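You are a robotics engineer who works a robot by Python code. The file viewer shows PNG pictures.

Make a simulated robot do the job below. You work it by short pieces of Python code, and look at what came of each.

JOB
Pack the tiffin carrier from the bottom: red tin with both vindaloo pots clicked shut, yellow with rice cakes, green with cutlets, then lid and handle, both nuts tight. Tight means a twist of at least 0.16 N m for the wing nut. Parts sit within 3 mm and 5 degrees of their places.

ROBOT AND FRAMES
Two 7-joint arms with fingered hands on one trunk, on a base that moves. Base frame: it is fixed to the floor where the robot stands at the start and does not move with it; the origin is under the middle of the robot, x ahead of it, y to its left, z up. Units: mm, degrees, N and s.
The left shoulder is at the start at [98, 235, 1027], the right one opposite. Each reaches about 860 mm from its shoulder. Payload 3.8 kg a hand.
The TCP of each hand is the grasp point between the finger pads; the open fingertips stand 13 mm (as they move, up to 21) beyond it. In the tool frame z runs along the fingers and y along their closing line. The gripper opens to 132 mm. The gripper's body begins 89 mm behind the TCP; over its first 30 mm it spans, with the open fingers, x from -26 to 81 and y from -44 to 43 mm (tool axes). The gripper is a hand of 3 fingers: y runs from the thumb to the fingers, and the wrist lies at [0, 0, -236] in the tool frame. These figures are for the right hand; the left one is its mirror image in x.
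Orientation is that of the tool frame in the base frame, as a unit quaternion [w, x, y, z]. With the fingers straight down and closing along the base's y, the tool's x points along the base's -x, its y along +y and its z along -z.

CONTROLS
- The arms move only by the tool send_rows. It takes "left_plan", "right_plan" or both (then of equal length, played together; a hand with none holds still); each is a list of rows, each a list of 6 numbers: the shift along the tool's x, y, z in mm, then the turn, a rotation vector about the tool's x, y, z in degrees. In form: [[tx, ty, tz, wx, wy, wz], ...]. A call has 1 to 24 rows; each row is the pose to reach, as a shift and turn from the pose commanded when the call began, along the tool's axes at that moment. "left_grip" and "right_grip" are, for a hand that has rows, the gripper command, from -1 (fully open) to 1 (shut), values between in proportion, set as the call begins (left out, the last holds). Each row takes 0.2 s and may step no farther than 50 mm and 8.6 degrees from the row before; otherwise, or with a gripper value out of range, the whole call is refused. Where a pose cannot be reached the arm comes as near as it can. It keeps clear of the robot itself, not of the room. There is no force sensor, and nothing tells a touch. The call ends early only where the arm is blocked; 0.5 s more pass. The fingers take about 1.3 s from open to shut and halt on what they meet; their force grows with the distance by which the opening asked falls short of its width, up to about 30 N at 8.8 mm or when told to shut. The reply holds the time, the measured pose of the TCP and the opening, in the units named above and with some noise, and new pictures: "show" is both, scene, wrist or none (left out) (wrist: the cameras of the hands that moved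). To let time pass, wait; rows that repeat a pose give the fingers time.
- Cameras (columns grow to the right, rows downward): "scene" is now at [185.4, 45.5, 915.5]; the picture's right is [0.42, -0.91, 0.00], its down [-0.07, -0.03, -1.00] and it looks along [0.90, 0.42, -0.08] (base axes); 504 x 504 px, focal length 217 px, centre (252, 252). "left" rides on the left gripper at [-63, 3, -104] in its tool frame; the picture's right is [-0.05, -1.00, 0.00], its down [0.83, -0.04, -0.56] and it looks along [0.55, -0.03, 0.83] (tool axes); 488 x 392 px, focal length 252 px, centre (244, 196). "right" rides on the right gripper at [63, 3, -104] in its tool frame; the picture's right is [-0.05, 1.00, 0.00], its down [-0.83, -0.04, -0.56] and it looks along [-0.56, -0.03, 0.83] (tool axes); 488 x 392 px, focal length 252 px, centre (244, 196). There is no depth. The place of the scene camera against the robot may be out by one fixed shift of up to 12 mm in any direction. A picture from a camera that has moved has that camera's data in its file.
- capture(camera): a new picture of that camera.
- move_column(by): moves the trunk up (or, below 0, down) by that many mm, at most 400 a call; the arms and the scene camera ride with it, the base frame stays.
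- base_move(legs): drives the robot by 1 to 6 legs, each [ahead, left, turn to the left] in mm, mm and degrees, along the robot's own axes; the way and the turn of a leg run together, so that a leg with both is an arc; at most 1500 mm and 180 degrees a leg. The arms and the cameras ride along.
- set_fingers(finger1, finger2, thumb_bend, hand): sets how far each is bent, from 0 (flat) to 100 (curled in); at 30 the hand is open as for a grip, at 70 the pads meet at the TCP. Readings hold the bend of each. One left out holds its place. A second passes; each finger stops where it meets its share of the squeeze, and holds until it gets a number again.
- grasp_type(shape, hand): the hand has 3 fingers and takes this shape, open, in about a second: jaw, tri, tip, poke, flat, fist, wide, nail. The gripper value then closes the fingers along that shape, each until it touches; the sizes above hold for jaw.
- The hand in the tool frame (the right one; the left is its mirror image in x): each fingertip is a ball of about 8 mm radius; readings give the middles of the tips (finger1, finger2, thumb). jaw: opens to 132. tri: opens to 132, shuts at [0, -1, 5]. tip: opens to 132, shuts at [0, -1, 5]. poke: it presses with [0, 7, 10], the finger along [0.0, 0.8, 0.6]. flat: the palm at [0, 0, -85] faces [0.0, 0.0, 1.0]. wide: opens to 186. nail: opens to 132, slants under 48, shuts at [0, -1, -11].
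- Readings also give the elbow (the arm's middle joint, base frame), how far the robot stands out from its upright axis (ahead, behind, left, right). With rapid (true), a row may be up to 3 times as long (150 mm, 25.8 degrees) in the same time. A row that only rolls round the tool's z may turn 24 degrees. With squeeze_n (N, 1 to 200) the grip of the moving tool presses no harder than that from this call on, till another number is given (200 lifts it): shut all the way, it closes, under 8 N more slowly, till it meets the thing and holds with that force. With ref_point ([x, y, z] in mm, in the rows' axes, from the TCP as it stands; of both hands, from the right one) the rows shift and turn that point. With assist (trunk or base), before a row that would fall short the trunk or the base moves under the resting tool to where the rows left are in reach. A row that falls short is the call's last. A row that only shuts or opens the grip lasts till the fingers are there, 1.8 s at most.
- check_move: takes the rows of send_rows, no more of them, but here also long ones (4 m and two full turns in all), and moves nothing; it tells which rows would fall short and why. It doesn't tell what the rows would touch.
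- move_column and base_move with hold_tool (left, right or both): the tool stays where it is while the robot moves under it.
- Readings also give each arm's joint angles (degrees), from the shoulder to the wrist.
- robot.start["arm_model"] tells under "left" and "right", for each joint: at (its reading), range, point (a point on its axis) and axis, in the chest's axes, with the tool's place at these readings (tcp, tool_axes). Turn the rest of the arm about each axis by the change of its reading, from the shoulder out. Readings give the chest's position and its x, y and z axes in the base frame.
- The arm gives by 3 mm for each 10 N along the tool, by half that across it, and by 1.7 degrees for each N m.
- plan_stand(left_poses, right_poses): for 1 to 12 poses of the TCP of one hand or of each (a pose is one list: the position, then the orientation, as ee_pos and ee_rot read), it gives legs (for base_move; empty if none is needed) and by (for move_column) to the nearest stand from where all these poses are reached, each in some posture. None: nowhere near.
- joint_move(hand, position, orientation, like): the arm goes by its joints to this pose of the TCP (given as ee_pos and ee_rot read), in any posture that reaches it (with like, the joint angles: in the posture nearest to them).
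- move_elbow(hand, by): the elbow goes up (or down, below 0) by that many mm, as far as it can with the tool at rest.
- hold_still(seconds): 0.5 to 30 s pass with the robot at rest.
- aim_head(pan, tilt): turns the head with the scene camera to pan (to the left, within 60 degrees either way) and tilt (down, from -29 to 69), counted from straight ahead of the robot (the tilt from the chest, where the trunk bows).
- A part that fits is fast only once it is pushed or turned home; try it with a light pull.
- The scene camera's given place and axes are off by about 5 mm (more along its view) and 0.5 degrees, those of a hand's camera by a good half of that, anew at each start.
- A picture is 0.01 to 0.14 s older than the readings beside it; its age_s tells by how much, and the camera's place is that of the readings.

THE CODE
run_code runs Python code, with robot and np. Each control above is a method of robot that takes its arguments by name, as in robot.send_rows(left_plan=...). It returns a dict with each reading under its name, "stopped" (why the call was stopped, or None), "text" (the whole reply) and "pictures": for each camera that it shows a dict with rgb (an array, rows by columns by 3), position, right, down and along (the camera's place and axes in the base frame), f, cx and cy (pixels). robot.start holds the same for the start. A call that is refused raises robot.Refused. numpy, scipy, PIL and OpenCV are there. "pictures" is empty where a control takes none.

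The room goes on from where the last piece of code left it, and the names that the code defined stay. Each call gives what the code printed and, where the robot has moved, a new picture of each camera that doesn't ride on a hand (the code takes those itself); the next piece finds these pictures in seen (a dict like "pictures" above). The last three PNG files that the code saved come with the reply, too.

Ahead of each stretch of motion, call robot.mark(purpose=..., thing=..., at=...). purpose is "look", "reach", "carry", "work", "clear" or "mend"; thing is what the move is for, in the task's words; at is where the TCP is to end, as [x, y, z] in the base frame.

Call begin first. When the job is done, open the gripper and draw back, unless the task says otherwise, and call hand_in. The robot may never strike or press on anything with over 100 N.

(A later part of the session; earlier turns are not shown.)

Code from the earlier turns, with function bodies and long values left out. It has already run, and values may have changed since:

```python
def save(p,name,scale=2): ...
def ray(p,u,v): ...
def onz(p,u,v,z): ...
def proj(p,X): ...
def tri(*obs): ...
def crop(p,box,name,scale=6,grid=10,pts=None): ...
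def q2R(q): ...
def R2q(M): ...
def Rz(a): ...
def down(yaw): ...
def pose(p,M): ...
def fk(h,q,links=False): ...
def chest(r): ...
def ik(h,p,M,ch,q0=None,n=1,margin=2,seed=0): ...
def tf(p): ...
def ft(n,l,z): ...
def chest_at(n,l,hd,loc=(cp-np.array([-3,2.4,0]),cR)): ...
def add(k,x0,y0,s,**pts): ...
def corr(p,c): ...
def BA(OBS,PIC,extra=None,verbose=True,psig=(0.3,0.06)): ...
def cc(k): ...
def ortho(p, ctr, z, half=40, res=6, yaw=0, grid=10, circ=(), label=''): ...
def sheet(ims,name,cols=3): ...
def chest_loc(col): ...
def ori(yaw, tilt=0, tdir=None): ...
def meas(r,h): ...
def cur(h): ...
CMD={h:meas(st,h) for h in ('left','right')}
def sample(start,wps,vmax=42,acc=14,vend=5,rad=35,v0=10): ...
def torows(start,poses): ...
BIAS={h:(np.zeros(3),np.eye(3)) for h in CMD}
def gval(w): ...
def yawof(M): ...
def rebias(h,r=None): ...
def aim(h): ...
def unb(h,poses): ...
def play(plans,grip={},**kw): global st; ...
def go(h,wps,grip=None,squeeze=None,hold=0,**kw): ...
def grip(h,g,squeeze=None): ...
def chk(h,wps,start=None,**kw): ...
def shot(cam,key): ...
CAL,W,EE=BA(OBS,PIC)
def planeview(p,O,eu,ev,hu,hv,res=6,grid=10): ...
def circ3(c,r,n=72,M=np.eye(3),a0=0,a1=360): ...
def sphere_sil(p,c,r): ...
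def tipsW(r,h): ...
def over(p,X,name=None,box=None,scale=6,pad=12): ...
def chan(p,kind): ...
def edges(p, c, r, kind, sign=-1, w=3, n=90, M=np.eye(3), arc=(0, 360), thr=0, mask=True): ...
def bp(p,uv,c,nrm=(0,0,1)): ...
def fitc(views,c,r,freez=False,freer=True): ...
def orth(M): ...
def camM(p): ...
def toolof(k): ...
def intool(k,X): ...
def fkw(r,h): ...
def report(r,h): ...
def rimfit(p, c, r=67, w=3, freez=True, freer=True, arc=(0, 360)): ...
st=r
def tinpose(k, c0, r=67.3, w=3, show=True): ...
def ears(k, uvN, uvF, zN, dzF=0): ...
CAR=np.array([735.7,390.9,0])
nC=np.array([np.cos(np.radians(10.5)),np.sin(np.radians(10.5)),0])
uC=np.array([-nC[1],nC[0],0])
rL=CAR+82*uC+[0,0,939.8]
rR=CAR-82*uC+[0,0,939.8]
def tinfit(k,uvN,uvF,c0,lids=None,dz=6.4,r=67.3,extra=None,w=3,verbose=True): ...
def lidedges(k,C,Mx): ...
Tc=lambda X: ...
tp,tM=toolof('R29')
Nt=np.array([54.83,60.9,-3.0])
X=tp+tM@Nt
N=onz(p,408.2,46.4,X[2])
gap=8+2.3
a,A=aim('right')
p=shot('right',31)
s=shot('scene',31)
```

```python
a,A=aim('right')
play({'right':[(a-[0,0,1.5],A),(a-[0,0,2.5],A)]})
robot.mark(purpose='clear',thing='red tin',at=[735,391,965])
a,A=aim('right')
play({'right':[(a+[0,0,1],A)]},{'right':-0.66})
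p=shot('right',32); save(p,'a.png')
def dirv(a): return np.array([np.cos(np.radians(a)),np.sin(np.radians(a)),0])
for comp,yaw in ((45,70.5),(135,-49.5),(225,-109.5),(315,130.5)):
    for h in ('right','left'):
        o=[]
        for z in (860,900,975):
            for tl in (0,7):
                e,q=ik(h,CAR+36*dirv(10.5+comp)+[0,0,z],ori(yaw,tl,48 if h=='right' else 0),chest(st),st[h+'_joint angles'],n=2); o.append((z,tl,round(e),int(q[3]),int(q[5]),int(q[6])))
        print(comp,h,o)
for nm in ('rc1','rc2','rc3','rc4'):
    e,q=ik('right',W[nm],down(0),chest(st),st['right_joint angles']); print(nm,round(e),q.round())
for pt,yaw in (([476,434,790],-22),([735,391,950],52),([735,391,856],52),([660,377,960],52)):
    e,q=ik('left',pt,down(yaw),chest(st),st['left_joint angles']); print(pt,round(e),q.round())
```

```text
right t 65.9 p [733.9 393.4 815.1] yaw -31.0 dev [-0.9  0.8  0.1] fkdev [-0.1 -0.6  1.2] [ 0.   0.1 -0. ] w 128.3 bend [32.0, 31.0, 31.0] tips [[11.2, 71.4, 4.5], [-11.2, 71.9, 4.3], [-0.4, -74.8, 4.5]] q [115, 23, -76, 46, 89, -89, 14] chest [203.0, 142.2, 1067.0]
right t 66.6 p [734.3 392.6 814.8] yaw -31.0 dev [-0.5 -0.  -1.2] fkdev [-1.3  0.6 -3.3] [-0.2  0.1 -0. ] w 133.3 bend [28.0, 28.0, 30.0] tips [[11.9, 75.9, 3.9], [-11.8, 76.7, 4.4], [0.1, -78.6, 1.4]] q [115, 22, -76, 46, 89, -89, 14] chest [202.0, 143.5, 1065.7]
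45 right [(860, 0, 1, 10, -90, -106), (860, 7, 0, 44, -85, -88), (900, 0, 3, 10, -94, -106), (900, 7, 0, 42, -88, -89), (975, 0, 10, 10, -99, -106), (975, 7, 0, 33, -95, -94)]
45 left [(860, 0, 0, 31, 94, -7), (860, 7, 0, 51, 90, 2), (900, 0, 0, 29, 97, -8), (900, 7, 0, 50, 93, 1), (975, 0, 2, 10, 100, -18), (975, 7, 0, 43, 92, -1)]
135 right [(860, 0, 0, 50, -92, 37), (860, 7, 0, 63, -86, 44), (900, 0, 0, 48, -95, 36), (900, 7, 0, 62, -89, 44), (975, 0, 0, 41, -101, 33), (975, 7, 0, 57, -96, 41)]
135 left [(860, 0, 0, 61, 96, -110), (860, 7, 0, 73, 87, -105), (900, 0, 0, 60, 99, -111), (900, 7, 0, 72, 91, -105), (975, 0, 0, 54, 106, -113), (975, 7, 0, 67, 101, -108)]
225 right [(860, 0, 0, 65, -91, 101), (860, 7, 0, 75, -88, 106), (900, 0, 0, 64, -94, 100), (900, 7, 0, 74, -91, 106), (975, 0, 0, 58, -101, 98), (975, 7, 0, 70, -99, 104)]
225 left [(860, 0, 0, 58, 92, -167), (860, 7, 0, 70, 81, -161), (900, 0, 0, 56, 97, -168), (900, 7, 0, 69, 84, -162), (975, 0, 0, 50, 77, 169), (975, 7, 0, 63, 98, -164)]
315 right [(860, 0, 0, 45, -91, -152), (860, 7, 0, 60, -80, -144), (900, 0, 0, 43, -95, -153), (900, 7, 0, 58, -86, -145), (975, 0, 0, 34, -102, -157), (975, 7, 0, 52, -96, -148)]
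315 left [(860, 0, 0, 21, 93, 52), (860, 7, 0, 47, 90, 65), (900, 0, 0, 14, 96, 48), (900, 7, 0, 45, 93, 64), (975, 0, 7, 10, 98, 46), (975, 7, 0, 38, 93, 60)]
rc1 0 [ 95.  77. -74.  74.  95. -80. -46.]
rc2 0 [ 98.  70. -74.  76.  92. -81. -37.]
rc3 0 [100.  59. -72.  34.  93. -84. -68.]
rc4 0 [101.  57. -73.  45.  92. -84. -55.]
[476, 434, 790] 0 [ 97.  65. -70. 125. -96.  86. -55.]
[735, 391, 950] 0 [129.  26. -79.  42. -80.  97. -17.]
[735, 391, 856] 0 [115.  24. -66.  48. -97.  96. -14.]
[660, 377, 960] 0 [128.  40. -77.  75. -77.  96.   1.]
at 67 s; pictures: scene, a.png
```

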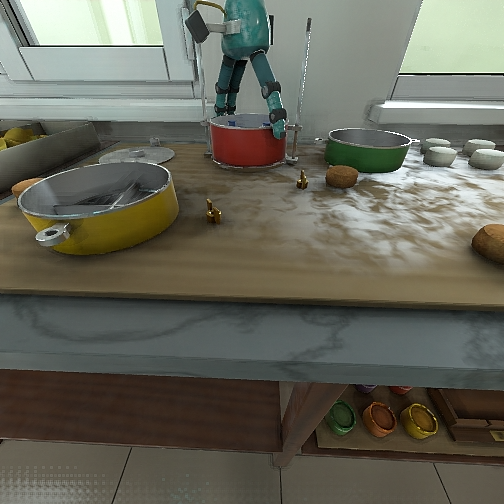

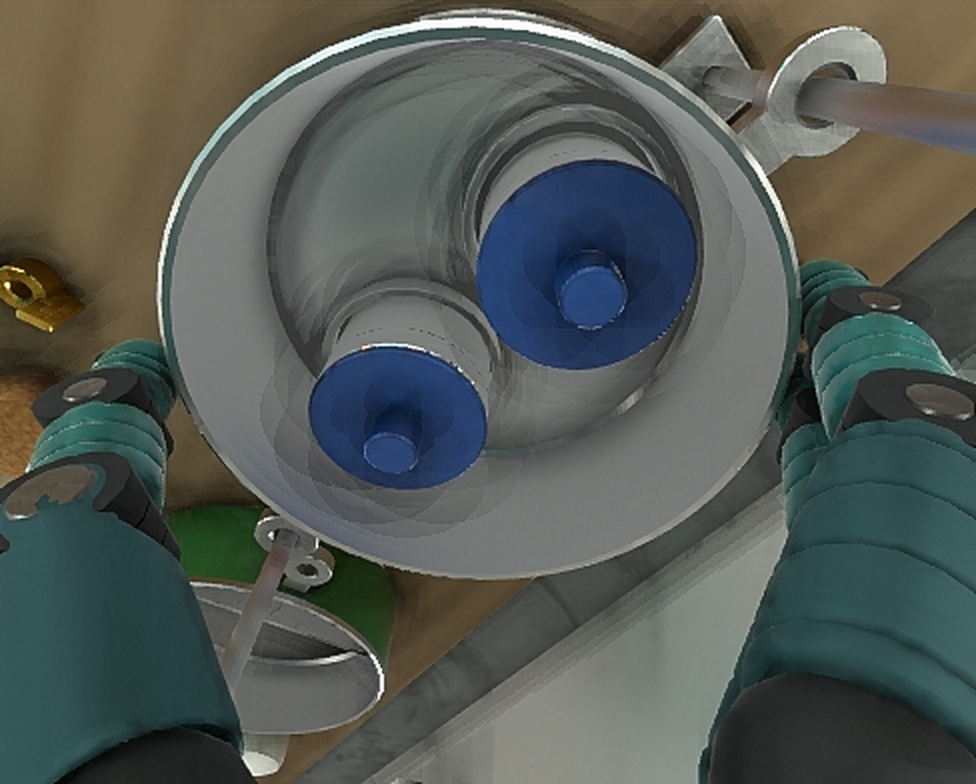

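```python
robot.mark(purpose='reach',thing='yellow tin',at=[475.6,434.5,790])
r=robot.grasp_type(shape='wide',hand='left'); st=r; report(r,'left'); report(r,'right')
CMD['left']=(np.array([456.6,539.1,1034.9]),meas(st,'left')[1]); BIAS['left']=(np.zeros(3),np.eye(3))
a,A=aim('right')
CMD['right']; A0=down(-31)
wr=[(a+[0,0,60],A,20),(a+[0,0,165],A0,25),((800,200,965),down(-80),60),((852.5,71,830),down(-109.5))]
wl=[((475.6,434.5,850),down(-22.4))]
chk('right',wr);chk('left',wl)
pr=sample(aim('right'),wr,vmax=44,v0=4,acc=12); pl_=sample(aim('left'),wl,vmax=22,acc=5,v0=4,vend=3)
print(len(pr),len(pl_))
play({'right':pr,'left':pl_},{'right':-0.82,'left':-0.8})
p=shot('right',33); q=shot('left',33); save(p,'a.png'); save(q,'b.png')
```

```text
left t 67.8 p [ 457.8  539.1 1031.1] yaw 25.0 dev [ 1.2  0.  -3.8] fkdev [-0.5  0.3 -3.8] [-0.2  0.2 -0.1] w 185.3 bend [3.0, 3.0, 0.0] tips [[-12.0, 100.4, -12.8], [12.0, 101.3, -12.2], [0.0, -102.2, -14.5]] q [107, 79, -41, 111, -70, 115, -26] chest [202.0, 143.4, 1065.8]
right t 67.8 p [734.5 392.5 814.8] yaw -31.0 dev [-0.3 -0.1 -1.2] fkdev [-1.3  0.5 -3.1] [-0.2  0.1 -0. ] w 153.1 bend [19.0, 20.0, 17.0] tips [[12.1, 85.8, -1.6], [-12.0, 84.8, -2.9], [0.1, -87.0, -3.1]] q [115, 22, -76, 46, 89, -89, 14] chest [202.0, 143.4, 1065.8]
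19 rows; max err 0.0 end q [102.  72. -73.  77.  94. -86.  73.] min [ 102.   23.  -75.   40.   89. -103.   11.] max [128.  72. -70.  78.  97. -86.  73.]
every row is in reach
right fingertips at the last pose, as now bent (base frame): [[937.0, 52.0, 830.0], [928.0, 30.0, 831.0], [770.0, 99.0, 832.0]]
10 rows; max err 0.0 end q [ 92.  63. -53. 125. -90. 100. -56.] min [ 92.  63. -53. 111. -90. 100. -56.] max [107.  79. -42. 125. -70. 114. -28.]
every row is in reach
left fingertips at the last pose, as now bent (base frame): [[526.0, 522.0, 859.0], [503.0, 532.0, 859.0], [437.0, 339.0, 862.0]]
19 17
right t 72.1 p [852.2  70.8 828.1] yaw -109.7 dev [-0.3 -0.2 -1.9] fkdev [-0.6 -0.1 -1.1] [-0.2  0.1 -0.2] w 170.5 bend [13.0, 12.0, 0.0] tips [[12.3, 92.7, -7.1], [-11.6, 93.3, -7.2], [-0.4, -92.8, -7.1]] q [100, 71, -72, 76, 93, -86, 73] chest [202.3, 142.8, 1071.8]
left t 72.1 p [476.9 434.2 846.3] yaw -22.4 dev [ 1.3 -0.3 -3.7] fkdev [ 2.3  0.8 -3.2] [ 0.1 -0.   0. ] w 169.0 bend [13.0, 13.0, 1.0] tips [[-11.7, 92.6, -6.1], [12.1, 91.1, -6.5], [0.7, -93.0, -7.6]] q [98, 66, -63, 125, -89, 92, -56] chest [202.3, 142.8, 1071.8]
at 72 s; pictures: scene, a.png, b.png
```

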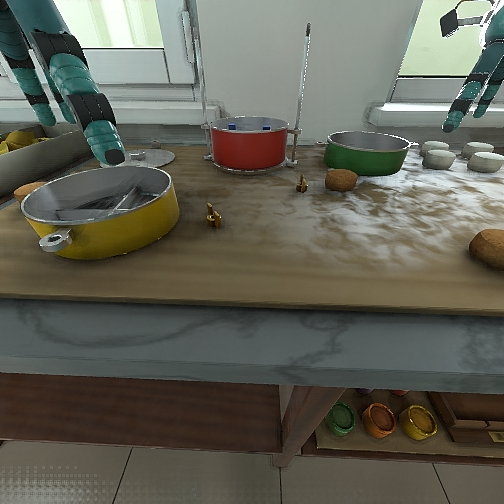

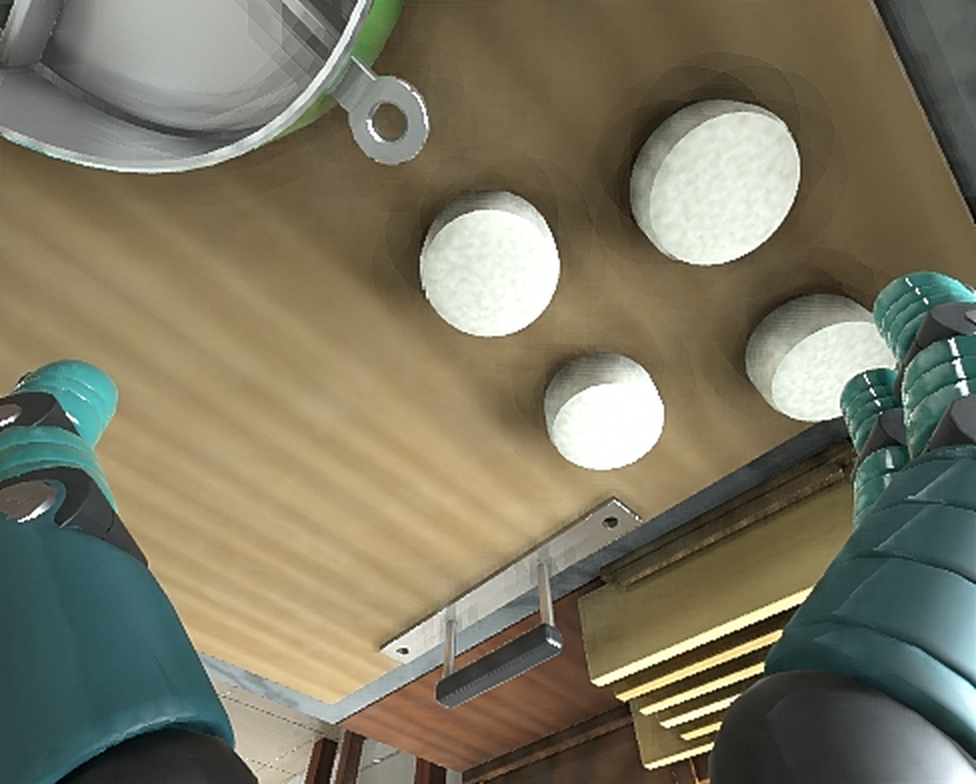

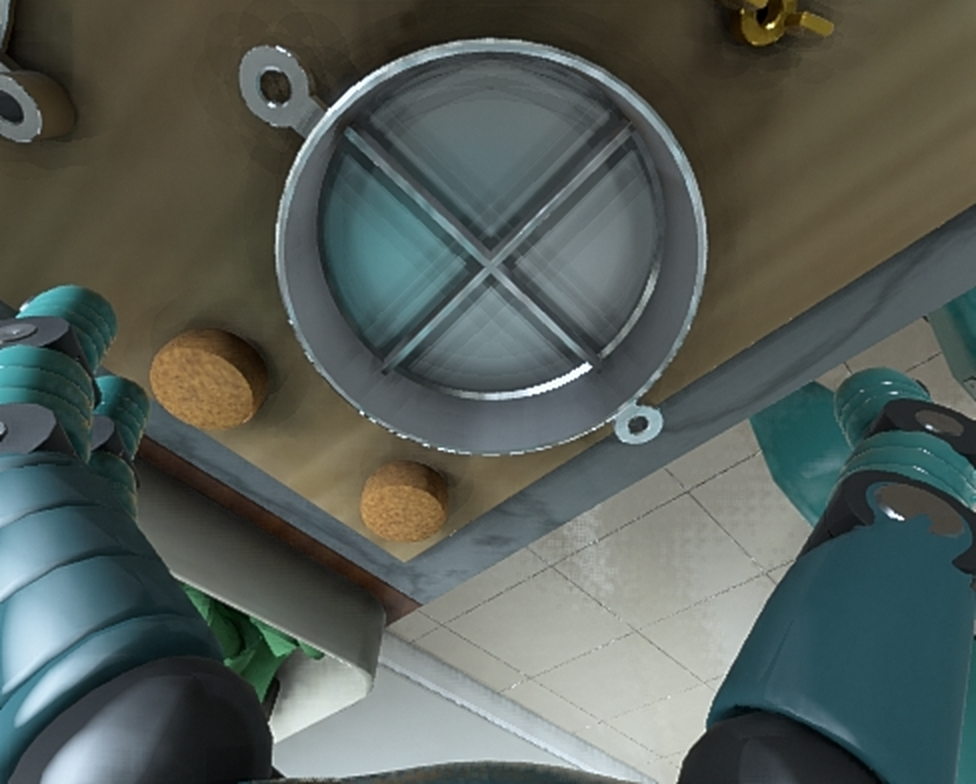

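```python
tp,tM=toolof('L33'); print(tp)
eN,eF=ears('L33',(273/2,87/2),(640/2,424/2),53)
c=np.r_[((eN+eF)/2)[:2],eN[2]+5.5]
Cr,rr=fitc([(q,rimfit(q,c))],c,67.3,freez=True,freer=False); cy=intool('L33',Cr); print(cy)
print('cross',[onz(q,490/2,266/2,z).round(1) for z in (770,773,776)])
sheet([ortho(q,eN,eN[2],16,14,-22.4,grid=5,circ=[4.6,9.5]),ortho(q,eF,eF[2],16,14,-22.4,grid=5,circ=[4.6,9.5]),over(q,[sphere_sil(q,tp+tM@np.array(x),8) for x in st['left_fingertips']],'t.jpg',scale=3)],'a.png',2)
```

```text
[477.65016522 435.0943297  847.15840686]
L33 N [-53.92  60.33  54.04] F [ 53.77 -63.36  53.44] dir 26.50 rel yaw 48.96 [550.6 470.5 793.4] [403.9 397.3 793.4]
circle [476.12 435.05 798.07] r 67.30 n [180] mad 0.45
[ 1.41655293 -0.84355587 49.08036977]
cross [array([476.3, 434.6, 770. ]), array([477.3, 434.3, 773. ]), array([478.3, 433.9, 776. ])]
at 72 s; pictures: none, as the robot has not moved
```

```python
BIAS['left']=(np.array([1.7,0.4,-3.3]),np.eye(3))
a,A=aim('left'); t=a+A@np.array([0.5,-0.8,0]); t[2]=789.5
go('left',[(t+[0,0,30],A),(t,A)],grip=-0.66,vmax=20,rad=12,vend=4)
grip('left',1,squeeze=18)
q0=shot('left',34)
a,A=aim('left')
robot.mark(purpose='carry',thing='yellow tin',at=[735.6,390.9,856])
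go('left',[(a+[0,0,25],A)],vmax=10,v0=4,acc=4,vend=6)
q=shot('left',35); save(q,'a.png')
print(toolof('L34')[0],toolof('L35')[0])
sheet([crop(cc(k),b,'t.jpg',s_) for k in ('L34','L35') for b,s_ in (((35,0,125,90),6),((315,240,375,300),9))],'b.png',2)
```

```text
left t 73.4 p [474.8 433.  790.2] yaw -22.4 dev [-1.7 -1.4  0.7] fkdev [-2.  -0.3  0.1] [ 0.1 -0.   0. ] w 154.8 bend [20.0, 20.0, 14.0] tips [[-11.9, 84.8, -2.5], [12.2, 85.1, -1.8], [0.2, -85.9, -1.3]] q [92, 64, -67, 125, -98, 88, -56] chest [202.2, 142.8, 1071.8]
left t 75.1 p [475.1 433.7 789.6] yaw -22.4 dev [-1.4 -0.7  0.1] fkdev [-1.4  0.2  1.2] [ 0.1 -0.   0. ] w 129.2 bend [30.0, 31.0, 31.0] tips [[-12.4, 72.5, 4.5], [11.3, 72.7, 4.6], [0.0, -75.3, 2.9]] q [92, 64, -66, 125, -98, 88, -56] chest [202.3, 142.9, 1071.8]
left t 76.4 p [474.5 433.7 814.5] yaw -22.4 dev [-2.  -0.7  0. ] fkdev [-1.7 -0.8  0.4] [0.1 0.1 0. ] w 129.0 bend [30.0, 31.0, 31.0] tips [[-12.4, 72.5, 4.5], [11.3, 72.7, 4.6], [0.0, -75.3, 2.9]] q [95, 65, -64, 126, -94, 90, -56] chest [202.3, 142.8, 1071.8]
[473.44644321 434.79411582 791.70368513] [474.45628222 433.29747961 815.63478236]
at 76 s; pictures: scene, a.png, b.png
```

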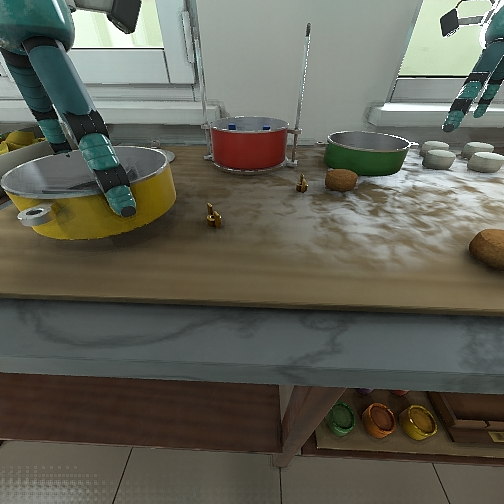

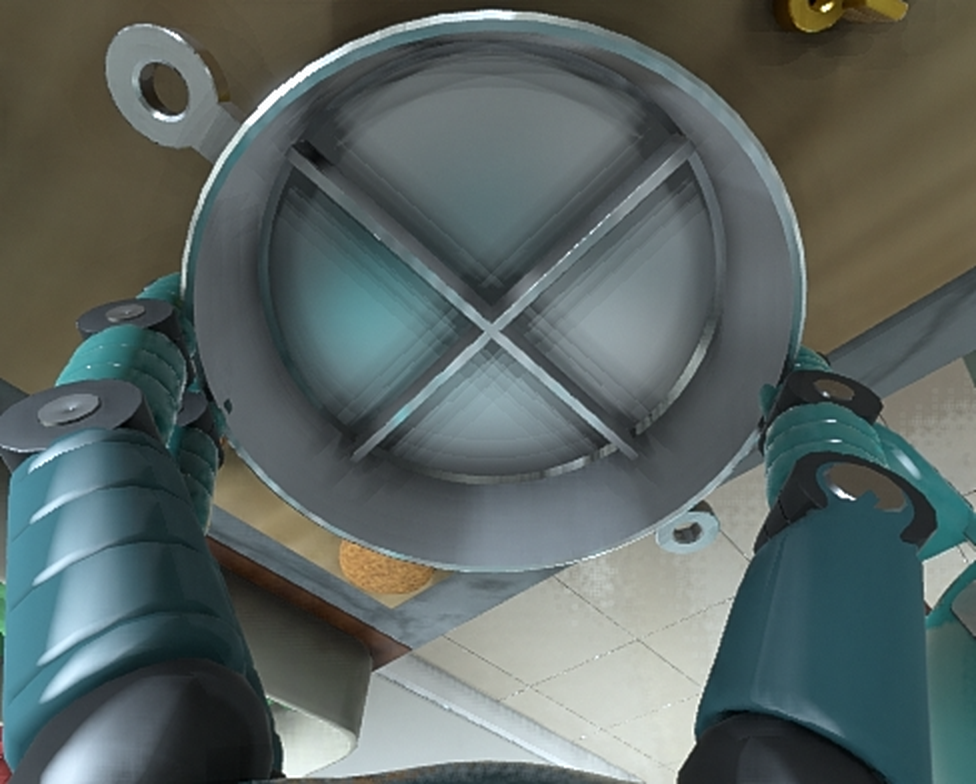

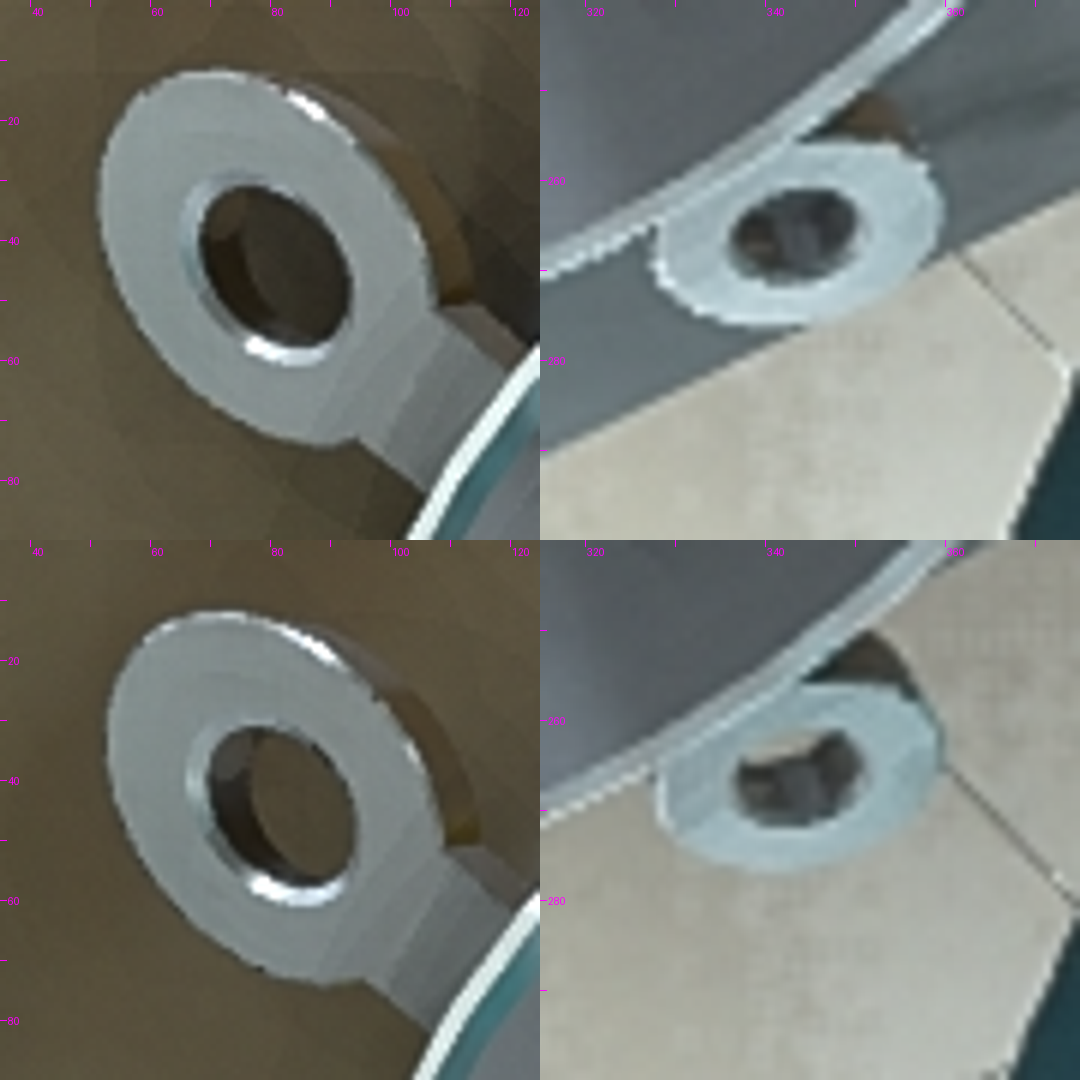

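```python
ears('L34',(79.7,44.8),(343.4,266.4),-3); eN,eF=ears('L35',(80.5,44.9),(343.7,266.7),-3)
cen=intool('L35',(eN+eF)/2); d=eN-eF; rel=np.degrees(np.arctan2(d[1],d[0]))-yawof(toolof('L35')[1])
BIAS['left']=(np.array([0.3,0,-3.0]),np.eye(3))
CAR=np.array([735.2,392.0,0])
a,A=aim('left'); M=down(100.5-rel)
t=CAR-M@np.r_[cen[:2],0]
wps=[(a+[8,-3,45],A,30),(t-110*nC+[0,0,958],M,35),(t-10*nC+[0,0,958],M,8),(t+[0,0,949],M)]
chk('left',wps,vmax=36,acc=9)
go('left',wps,vmax=36,acc=9,v0=8,vend=2.5)
q=shot('left',36); s=shot('scene',36); print(toolof('L36')[0])
crop(q,(35,0,145,100),'a.png',9)
sheet([crop(q,(315,240,375,300),'t.jpg',10),crop(s,(290,0,330,40),'t.jpg',15),crop(s,(170,0,210,40),'t.jpg',15)],'b.png',3)
```

```text
L34 N [-56.21  60.09  -1.77] F [ 52.09 -63.07  -2.4 ] dir 26.14 rel yaw 48.67 [548.4 468.7 793.8] [401.2 396.5 793.8]
L35 N [-56.21  59.73  -1.93] F [ 52.26 -63.27  -2.47] dir 26.15 rel yaw 48.59 [549.2 467.  817.8] [402.  394.8 817.8]
20 rows; max err 0.0 end q [124.  25. -69.  45. -89. 101. -16.] min [ 96.  25. -69.  45. -93.  91. -56.] max [124.  65. -62. 125. -83. 102.   6.]
every row is in reach
left fingertips at the last pose, as now bent (base frame): [[683.0, 445.0, 944.0], [669.0, 426.0, 944.0], [793.0, 344.0, 945.0]]
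left t 80.8 p [734.1 391.9 949.2] yaw 52.0 dev [1.5 0.4 0.2] fkdev [1.2 1.5 0.4] [-0.2 -0.2  0. ] w 128.5 bend [31.0, 31.0, 31.0] tips [[-12.2, 72.9, 4.4], [11.3, 72.7, 4.6], [0.0, -75.3, 2.9]] q [125, 26, -69, 45, -89, 101, -16] chest [203.0, 143.3, 1067.0]
[732.27076727 392.86802198 949.76966387]
at 81 s; pictures: scene, a.png, b.png
```

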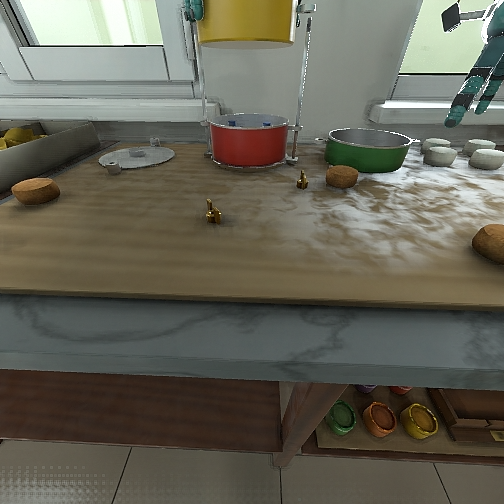

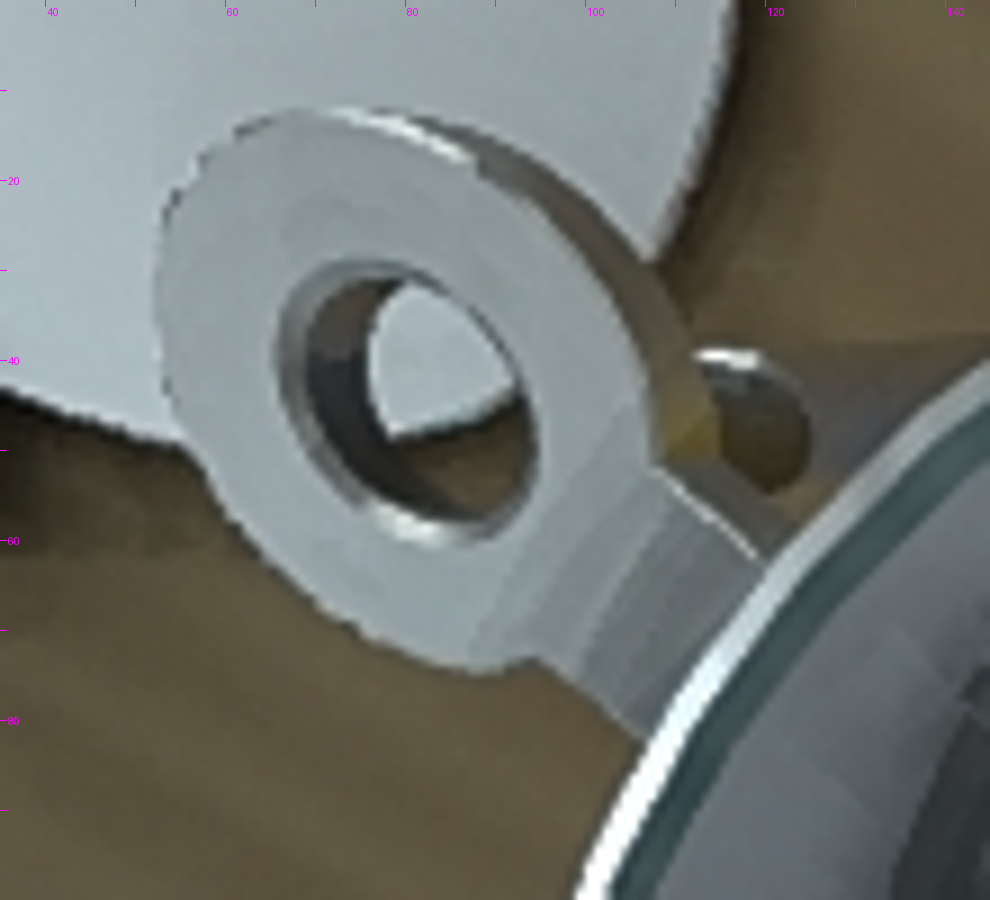

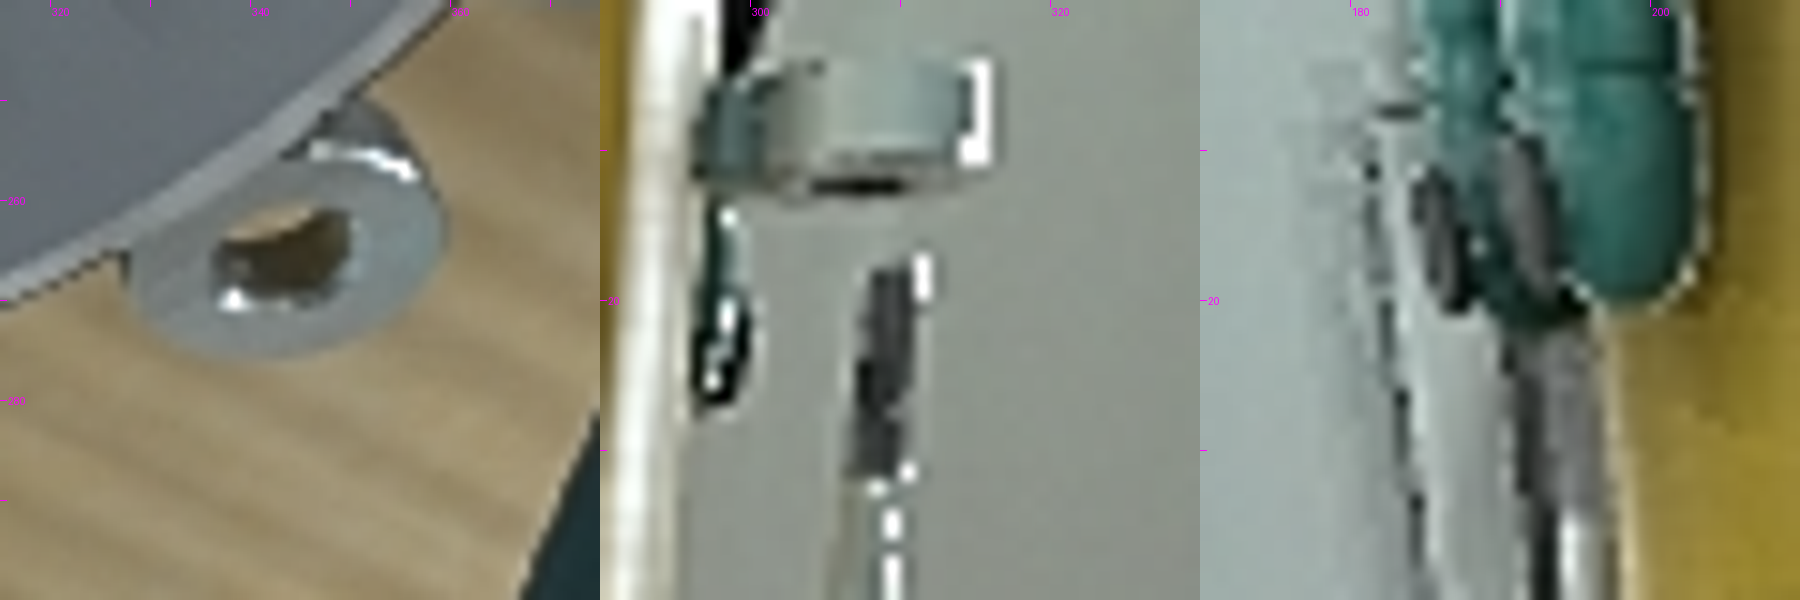

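```python
tp,tM=toolof('L36')
eN,eF=ears('L36',(80.4,44.7),(343.4,266.0),-3)
def onray_xy(s,uv,Y):
    o,d=ray(s,*uv); tt=((Y-o)[:2]@d[:2])/(d[:2]@d[:2]); return o+tt*d
eb=onray_xy(s,(307.3,12.4),rR); rt=onray_xy(s,(309.3,17.7),rR); tb=onray_xy(s,(308,31.8),rR); print(eb.round(1),rt.round(1),tb.round(1),'u off',(rt-eb)@uC)
gapF=eb[2]-rt[2]
# thread base, same recipe on the red tin's picture for reference
N29=onz(cc('R29'),408.2,46.4,948.7)
print('ref',(onz(cc('R29'),378.3,42.3,948.7-7.5-2-13.7)-N29).round(1))
zt=eN[2]-7.5-gapF-13.7
B=onz(q,117.9,46.7,zt); print(B-eN,(B-eN)@nC,(B-eN)@uC)
over(q,[circ3(eN,9.5,48),circ3(eN-[0,0,7.5],9.5,48),circ3(B,3,24),circ3(B+[0,0,13.7],2.1,24),circ3(B-[0,0,14],2.6,24)],'a.png',box=(45,0,145,90),scale=11)
```

```text
L36 N [-56.26  59.81  -1.82] F [ 52.18 -63.22  -2.01] dir 100.51 rel yaw 48.61 [719.9 474.  951.7] [749.8 312.8 951.7]
[749.6 314.  944.9] [750.5 310.7 940.1] [750.6 310.3 927.1] u off -3.329472779239221
ref [ -0.3  -0.5 -23.2]
[  0.3558758  -2.6871327 -25.9607824] -0.1397744142863834 -2.7069896278878893
at 81 s; pictures: a.png
```

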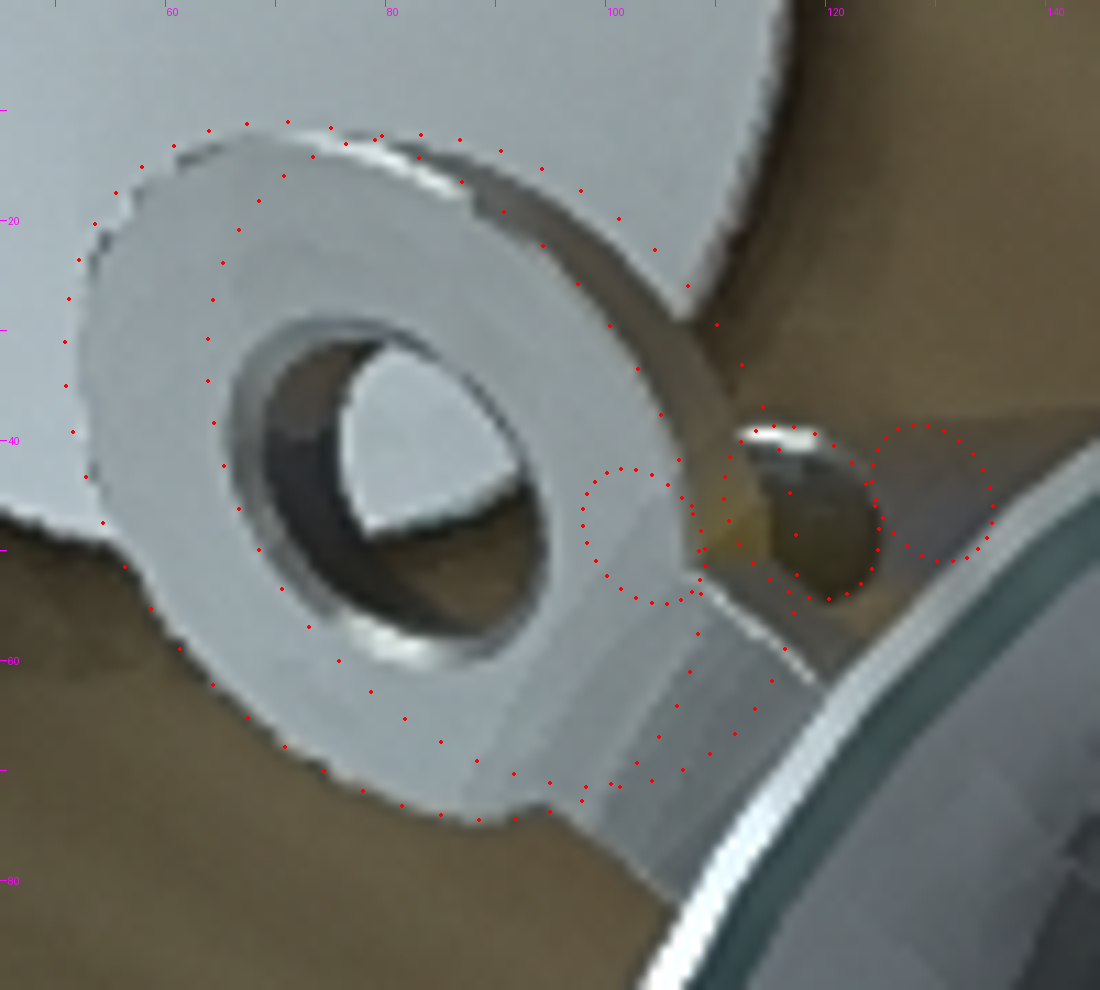

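```python
a,A=aim('left'); t=a-3.1*uC
play({'left':[(a-2.2*uC-[0,0,.5],A),(t-[0,0,1.5],A)]+[(t-[0,0,d],A) for d in (3,5,7.5,10,13,16)]})
q=shot('left',37); s=shot('scene',37); print(toolof('L37')[0])
sheet([crop(q,(35,0,135,100),'t.jpg',6),crop(q,(315,240,375,300),'t.jpg',10),crop(s,(290,0,330,40),'t.jpg',15)],'b.png',3)
```

```text
left t 82.8 p [734.5 388.2 931.3] yaw 52.0 dev [ 1.3 -0.3 -1.7] fkdev [ 0.2 -0.4 -1. ] [-0.1  0.1  0. ] w 128.3 bend [31.0, 31.0, 31.0] tips [[-12.2, 72.9, 4.4], [11.3, 72.7, 4.6], [0.0, -75.3, 2.9]] q [124, 25, -69, 46, -89, 99, -15] chest [202.9, 143.2, 1067.0]
[731.87900621 388.39792064 932.36195078]
at 83 s; pictures: scene, b.png
```

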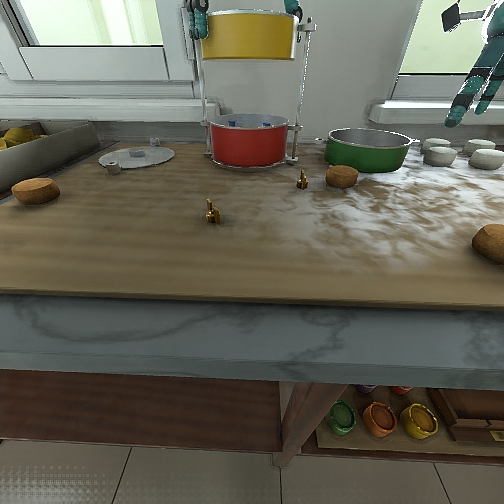

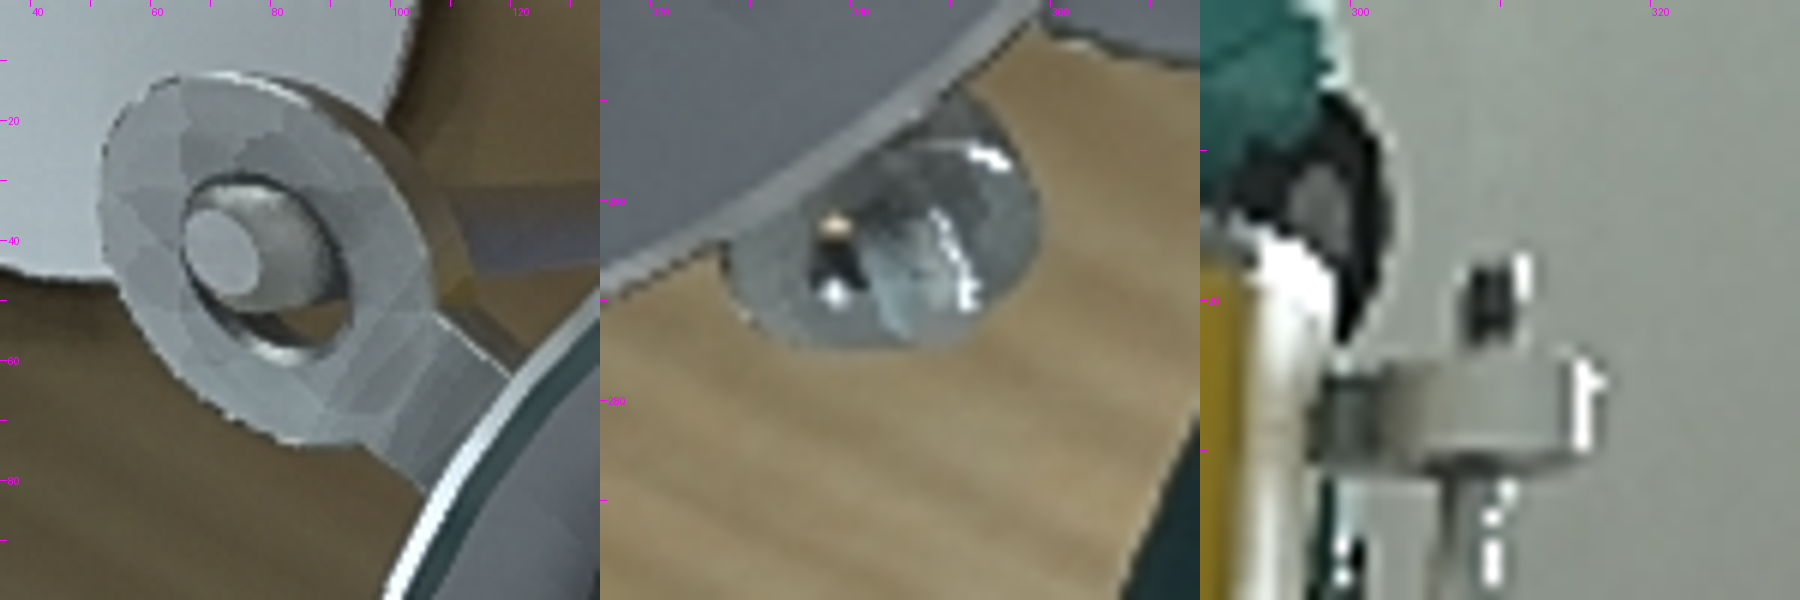

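```python
a,A=aim('left'); t=a+1.1*dirv(60)
go('left',[(t-[0,0,10],A),(np.r_[t[:2],855.3],A)],vmax=18,acc=6,v0=6,vend=2.5,rad=4)
q=shot('left',38); s=shot('scene',38); print(toolof('L38')[0])
save(q,'a.png'); crop(s,(180,60,330,180),'b.png',8)
```

```text
left t 84.6 p [735.2 389.3 857.5] yaw 52.0 dev [ 1.5 -0.1  2.2] fkdev [0.1 0.2 1.7] [-0.1 -0.1  0. ] w 128.0 bend [31.0, 31.0, 31.0] tips [[-12.2, 72.9, 4.4], [11.3, 72.7, 4.6], [0.0, -75.3, 2.9]] q [117, 25, -71, 50, -92, 93, -14] chest [202.8, 143.2, 1067.1]
[732.4560897  389.7160824  857.15563874]
at 85 s; pictures: scene, a.png, b.png
```

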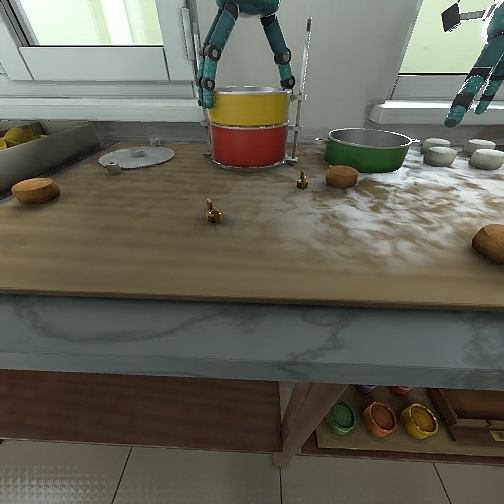

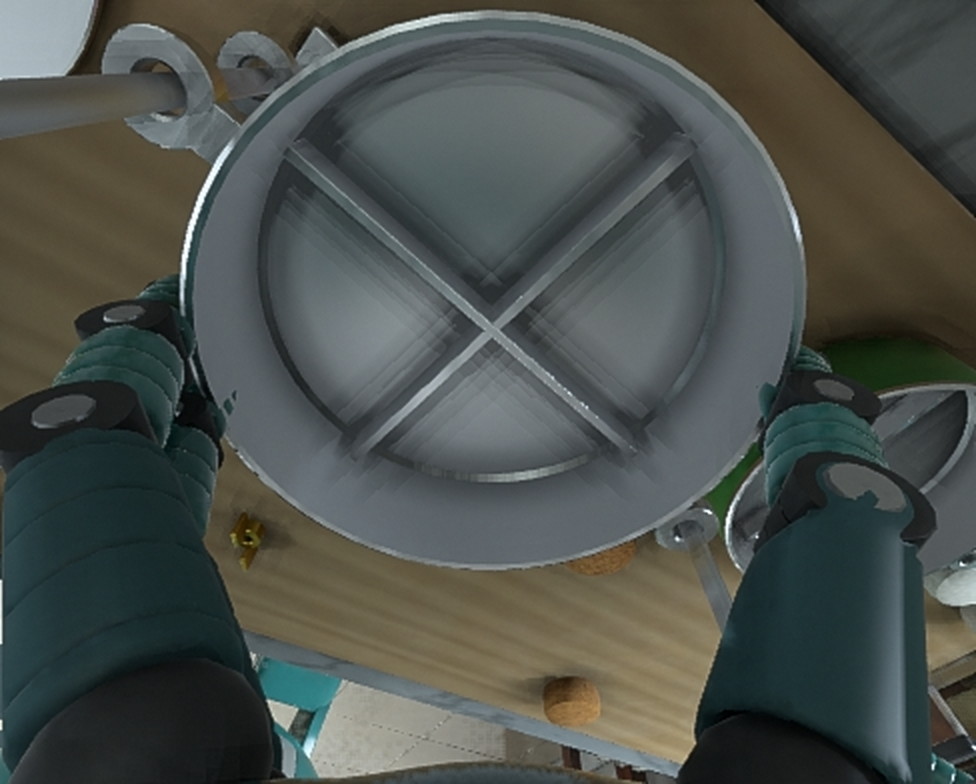

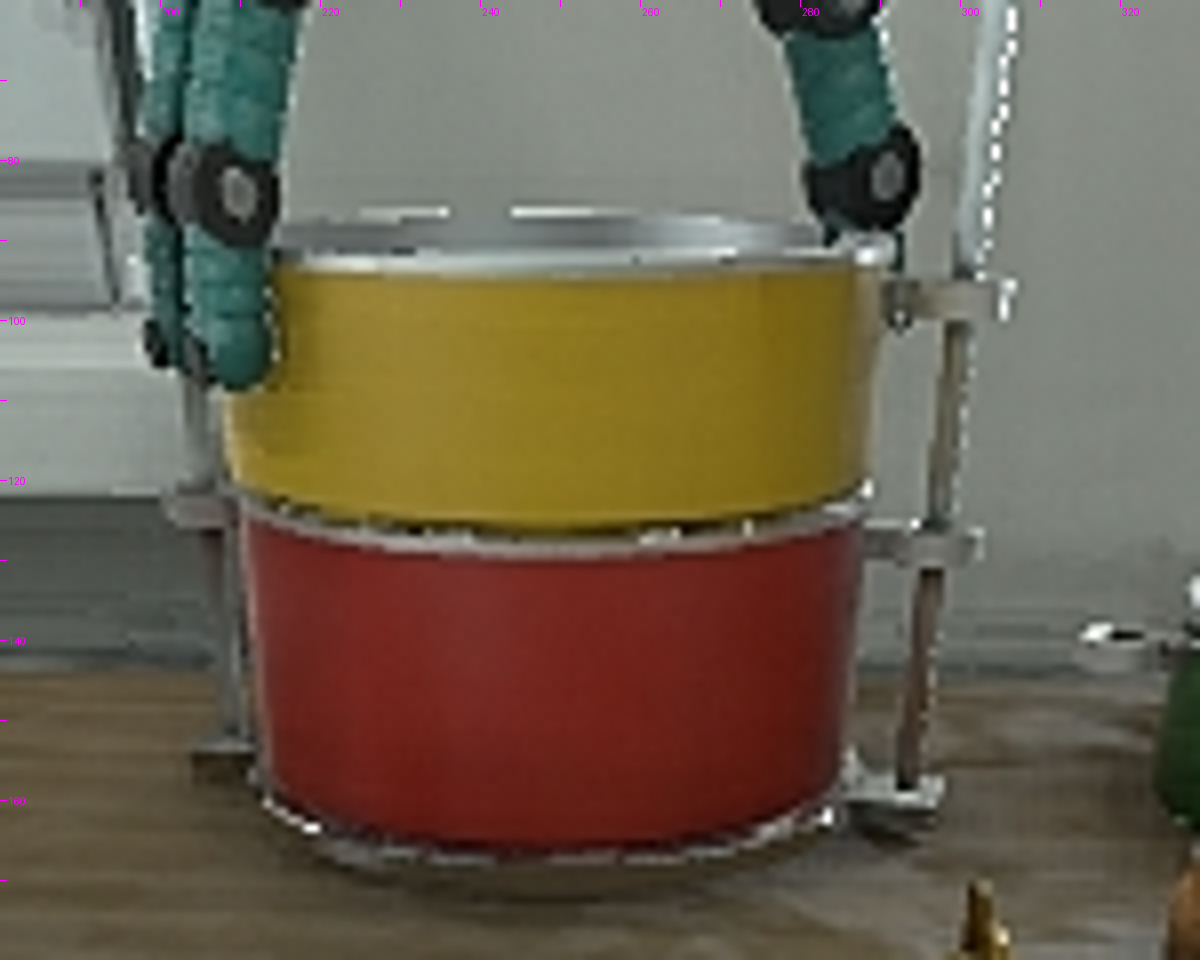

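```python
sheet([crop(cc('S36'),(190,25,310,60),'t.jpg',11),crop(cc('S37'),(190,40,310,75),'t.jpg',11),crop(cc('S38'),(190,105,310,140),'t.jpg',11)],'a.png',1)
over(s,[circ3(CAR+[0,0,z],68.3,60,a0=110,a1=290) for z in (765.3,823.8,865)],'b.png',scale=10,pad=10)
```

```text
at 85 s; pictures: a.png, b.png
```

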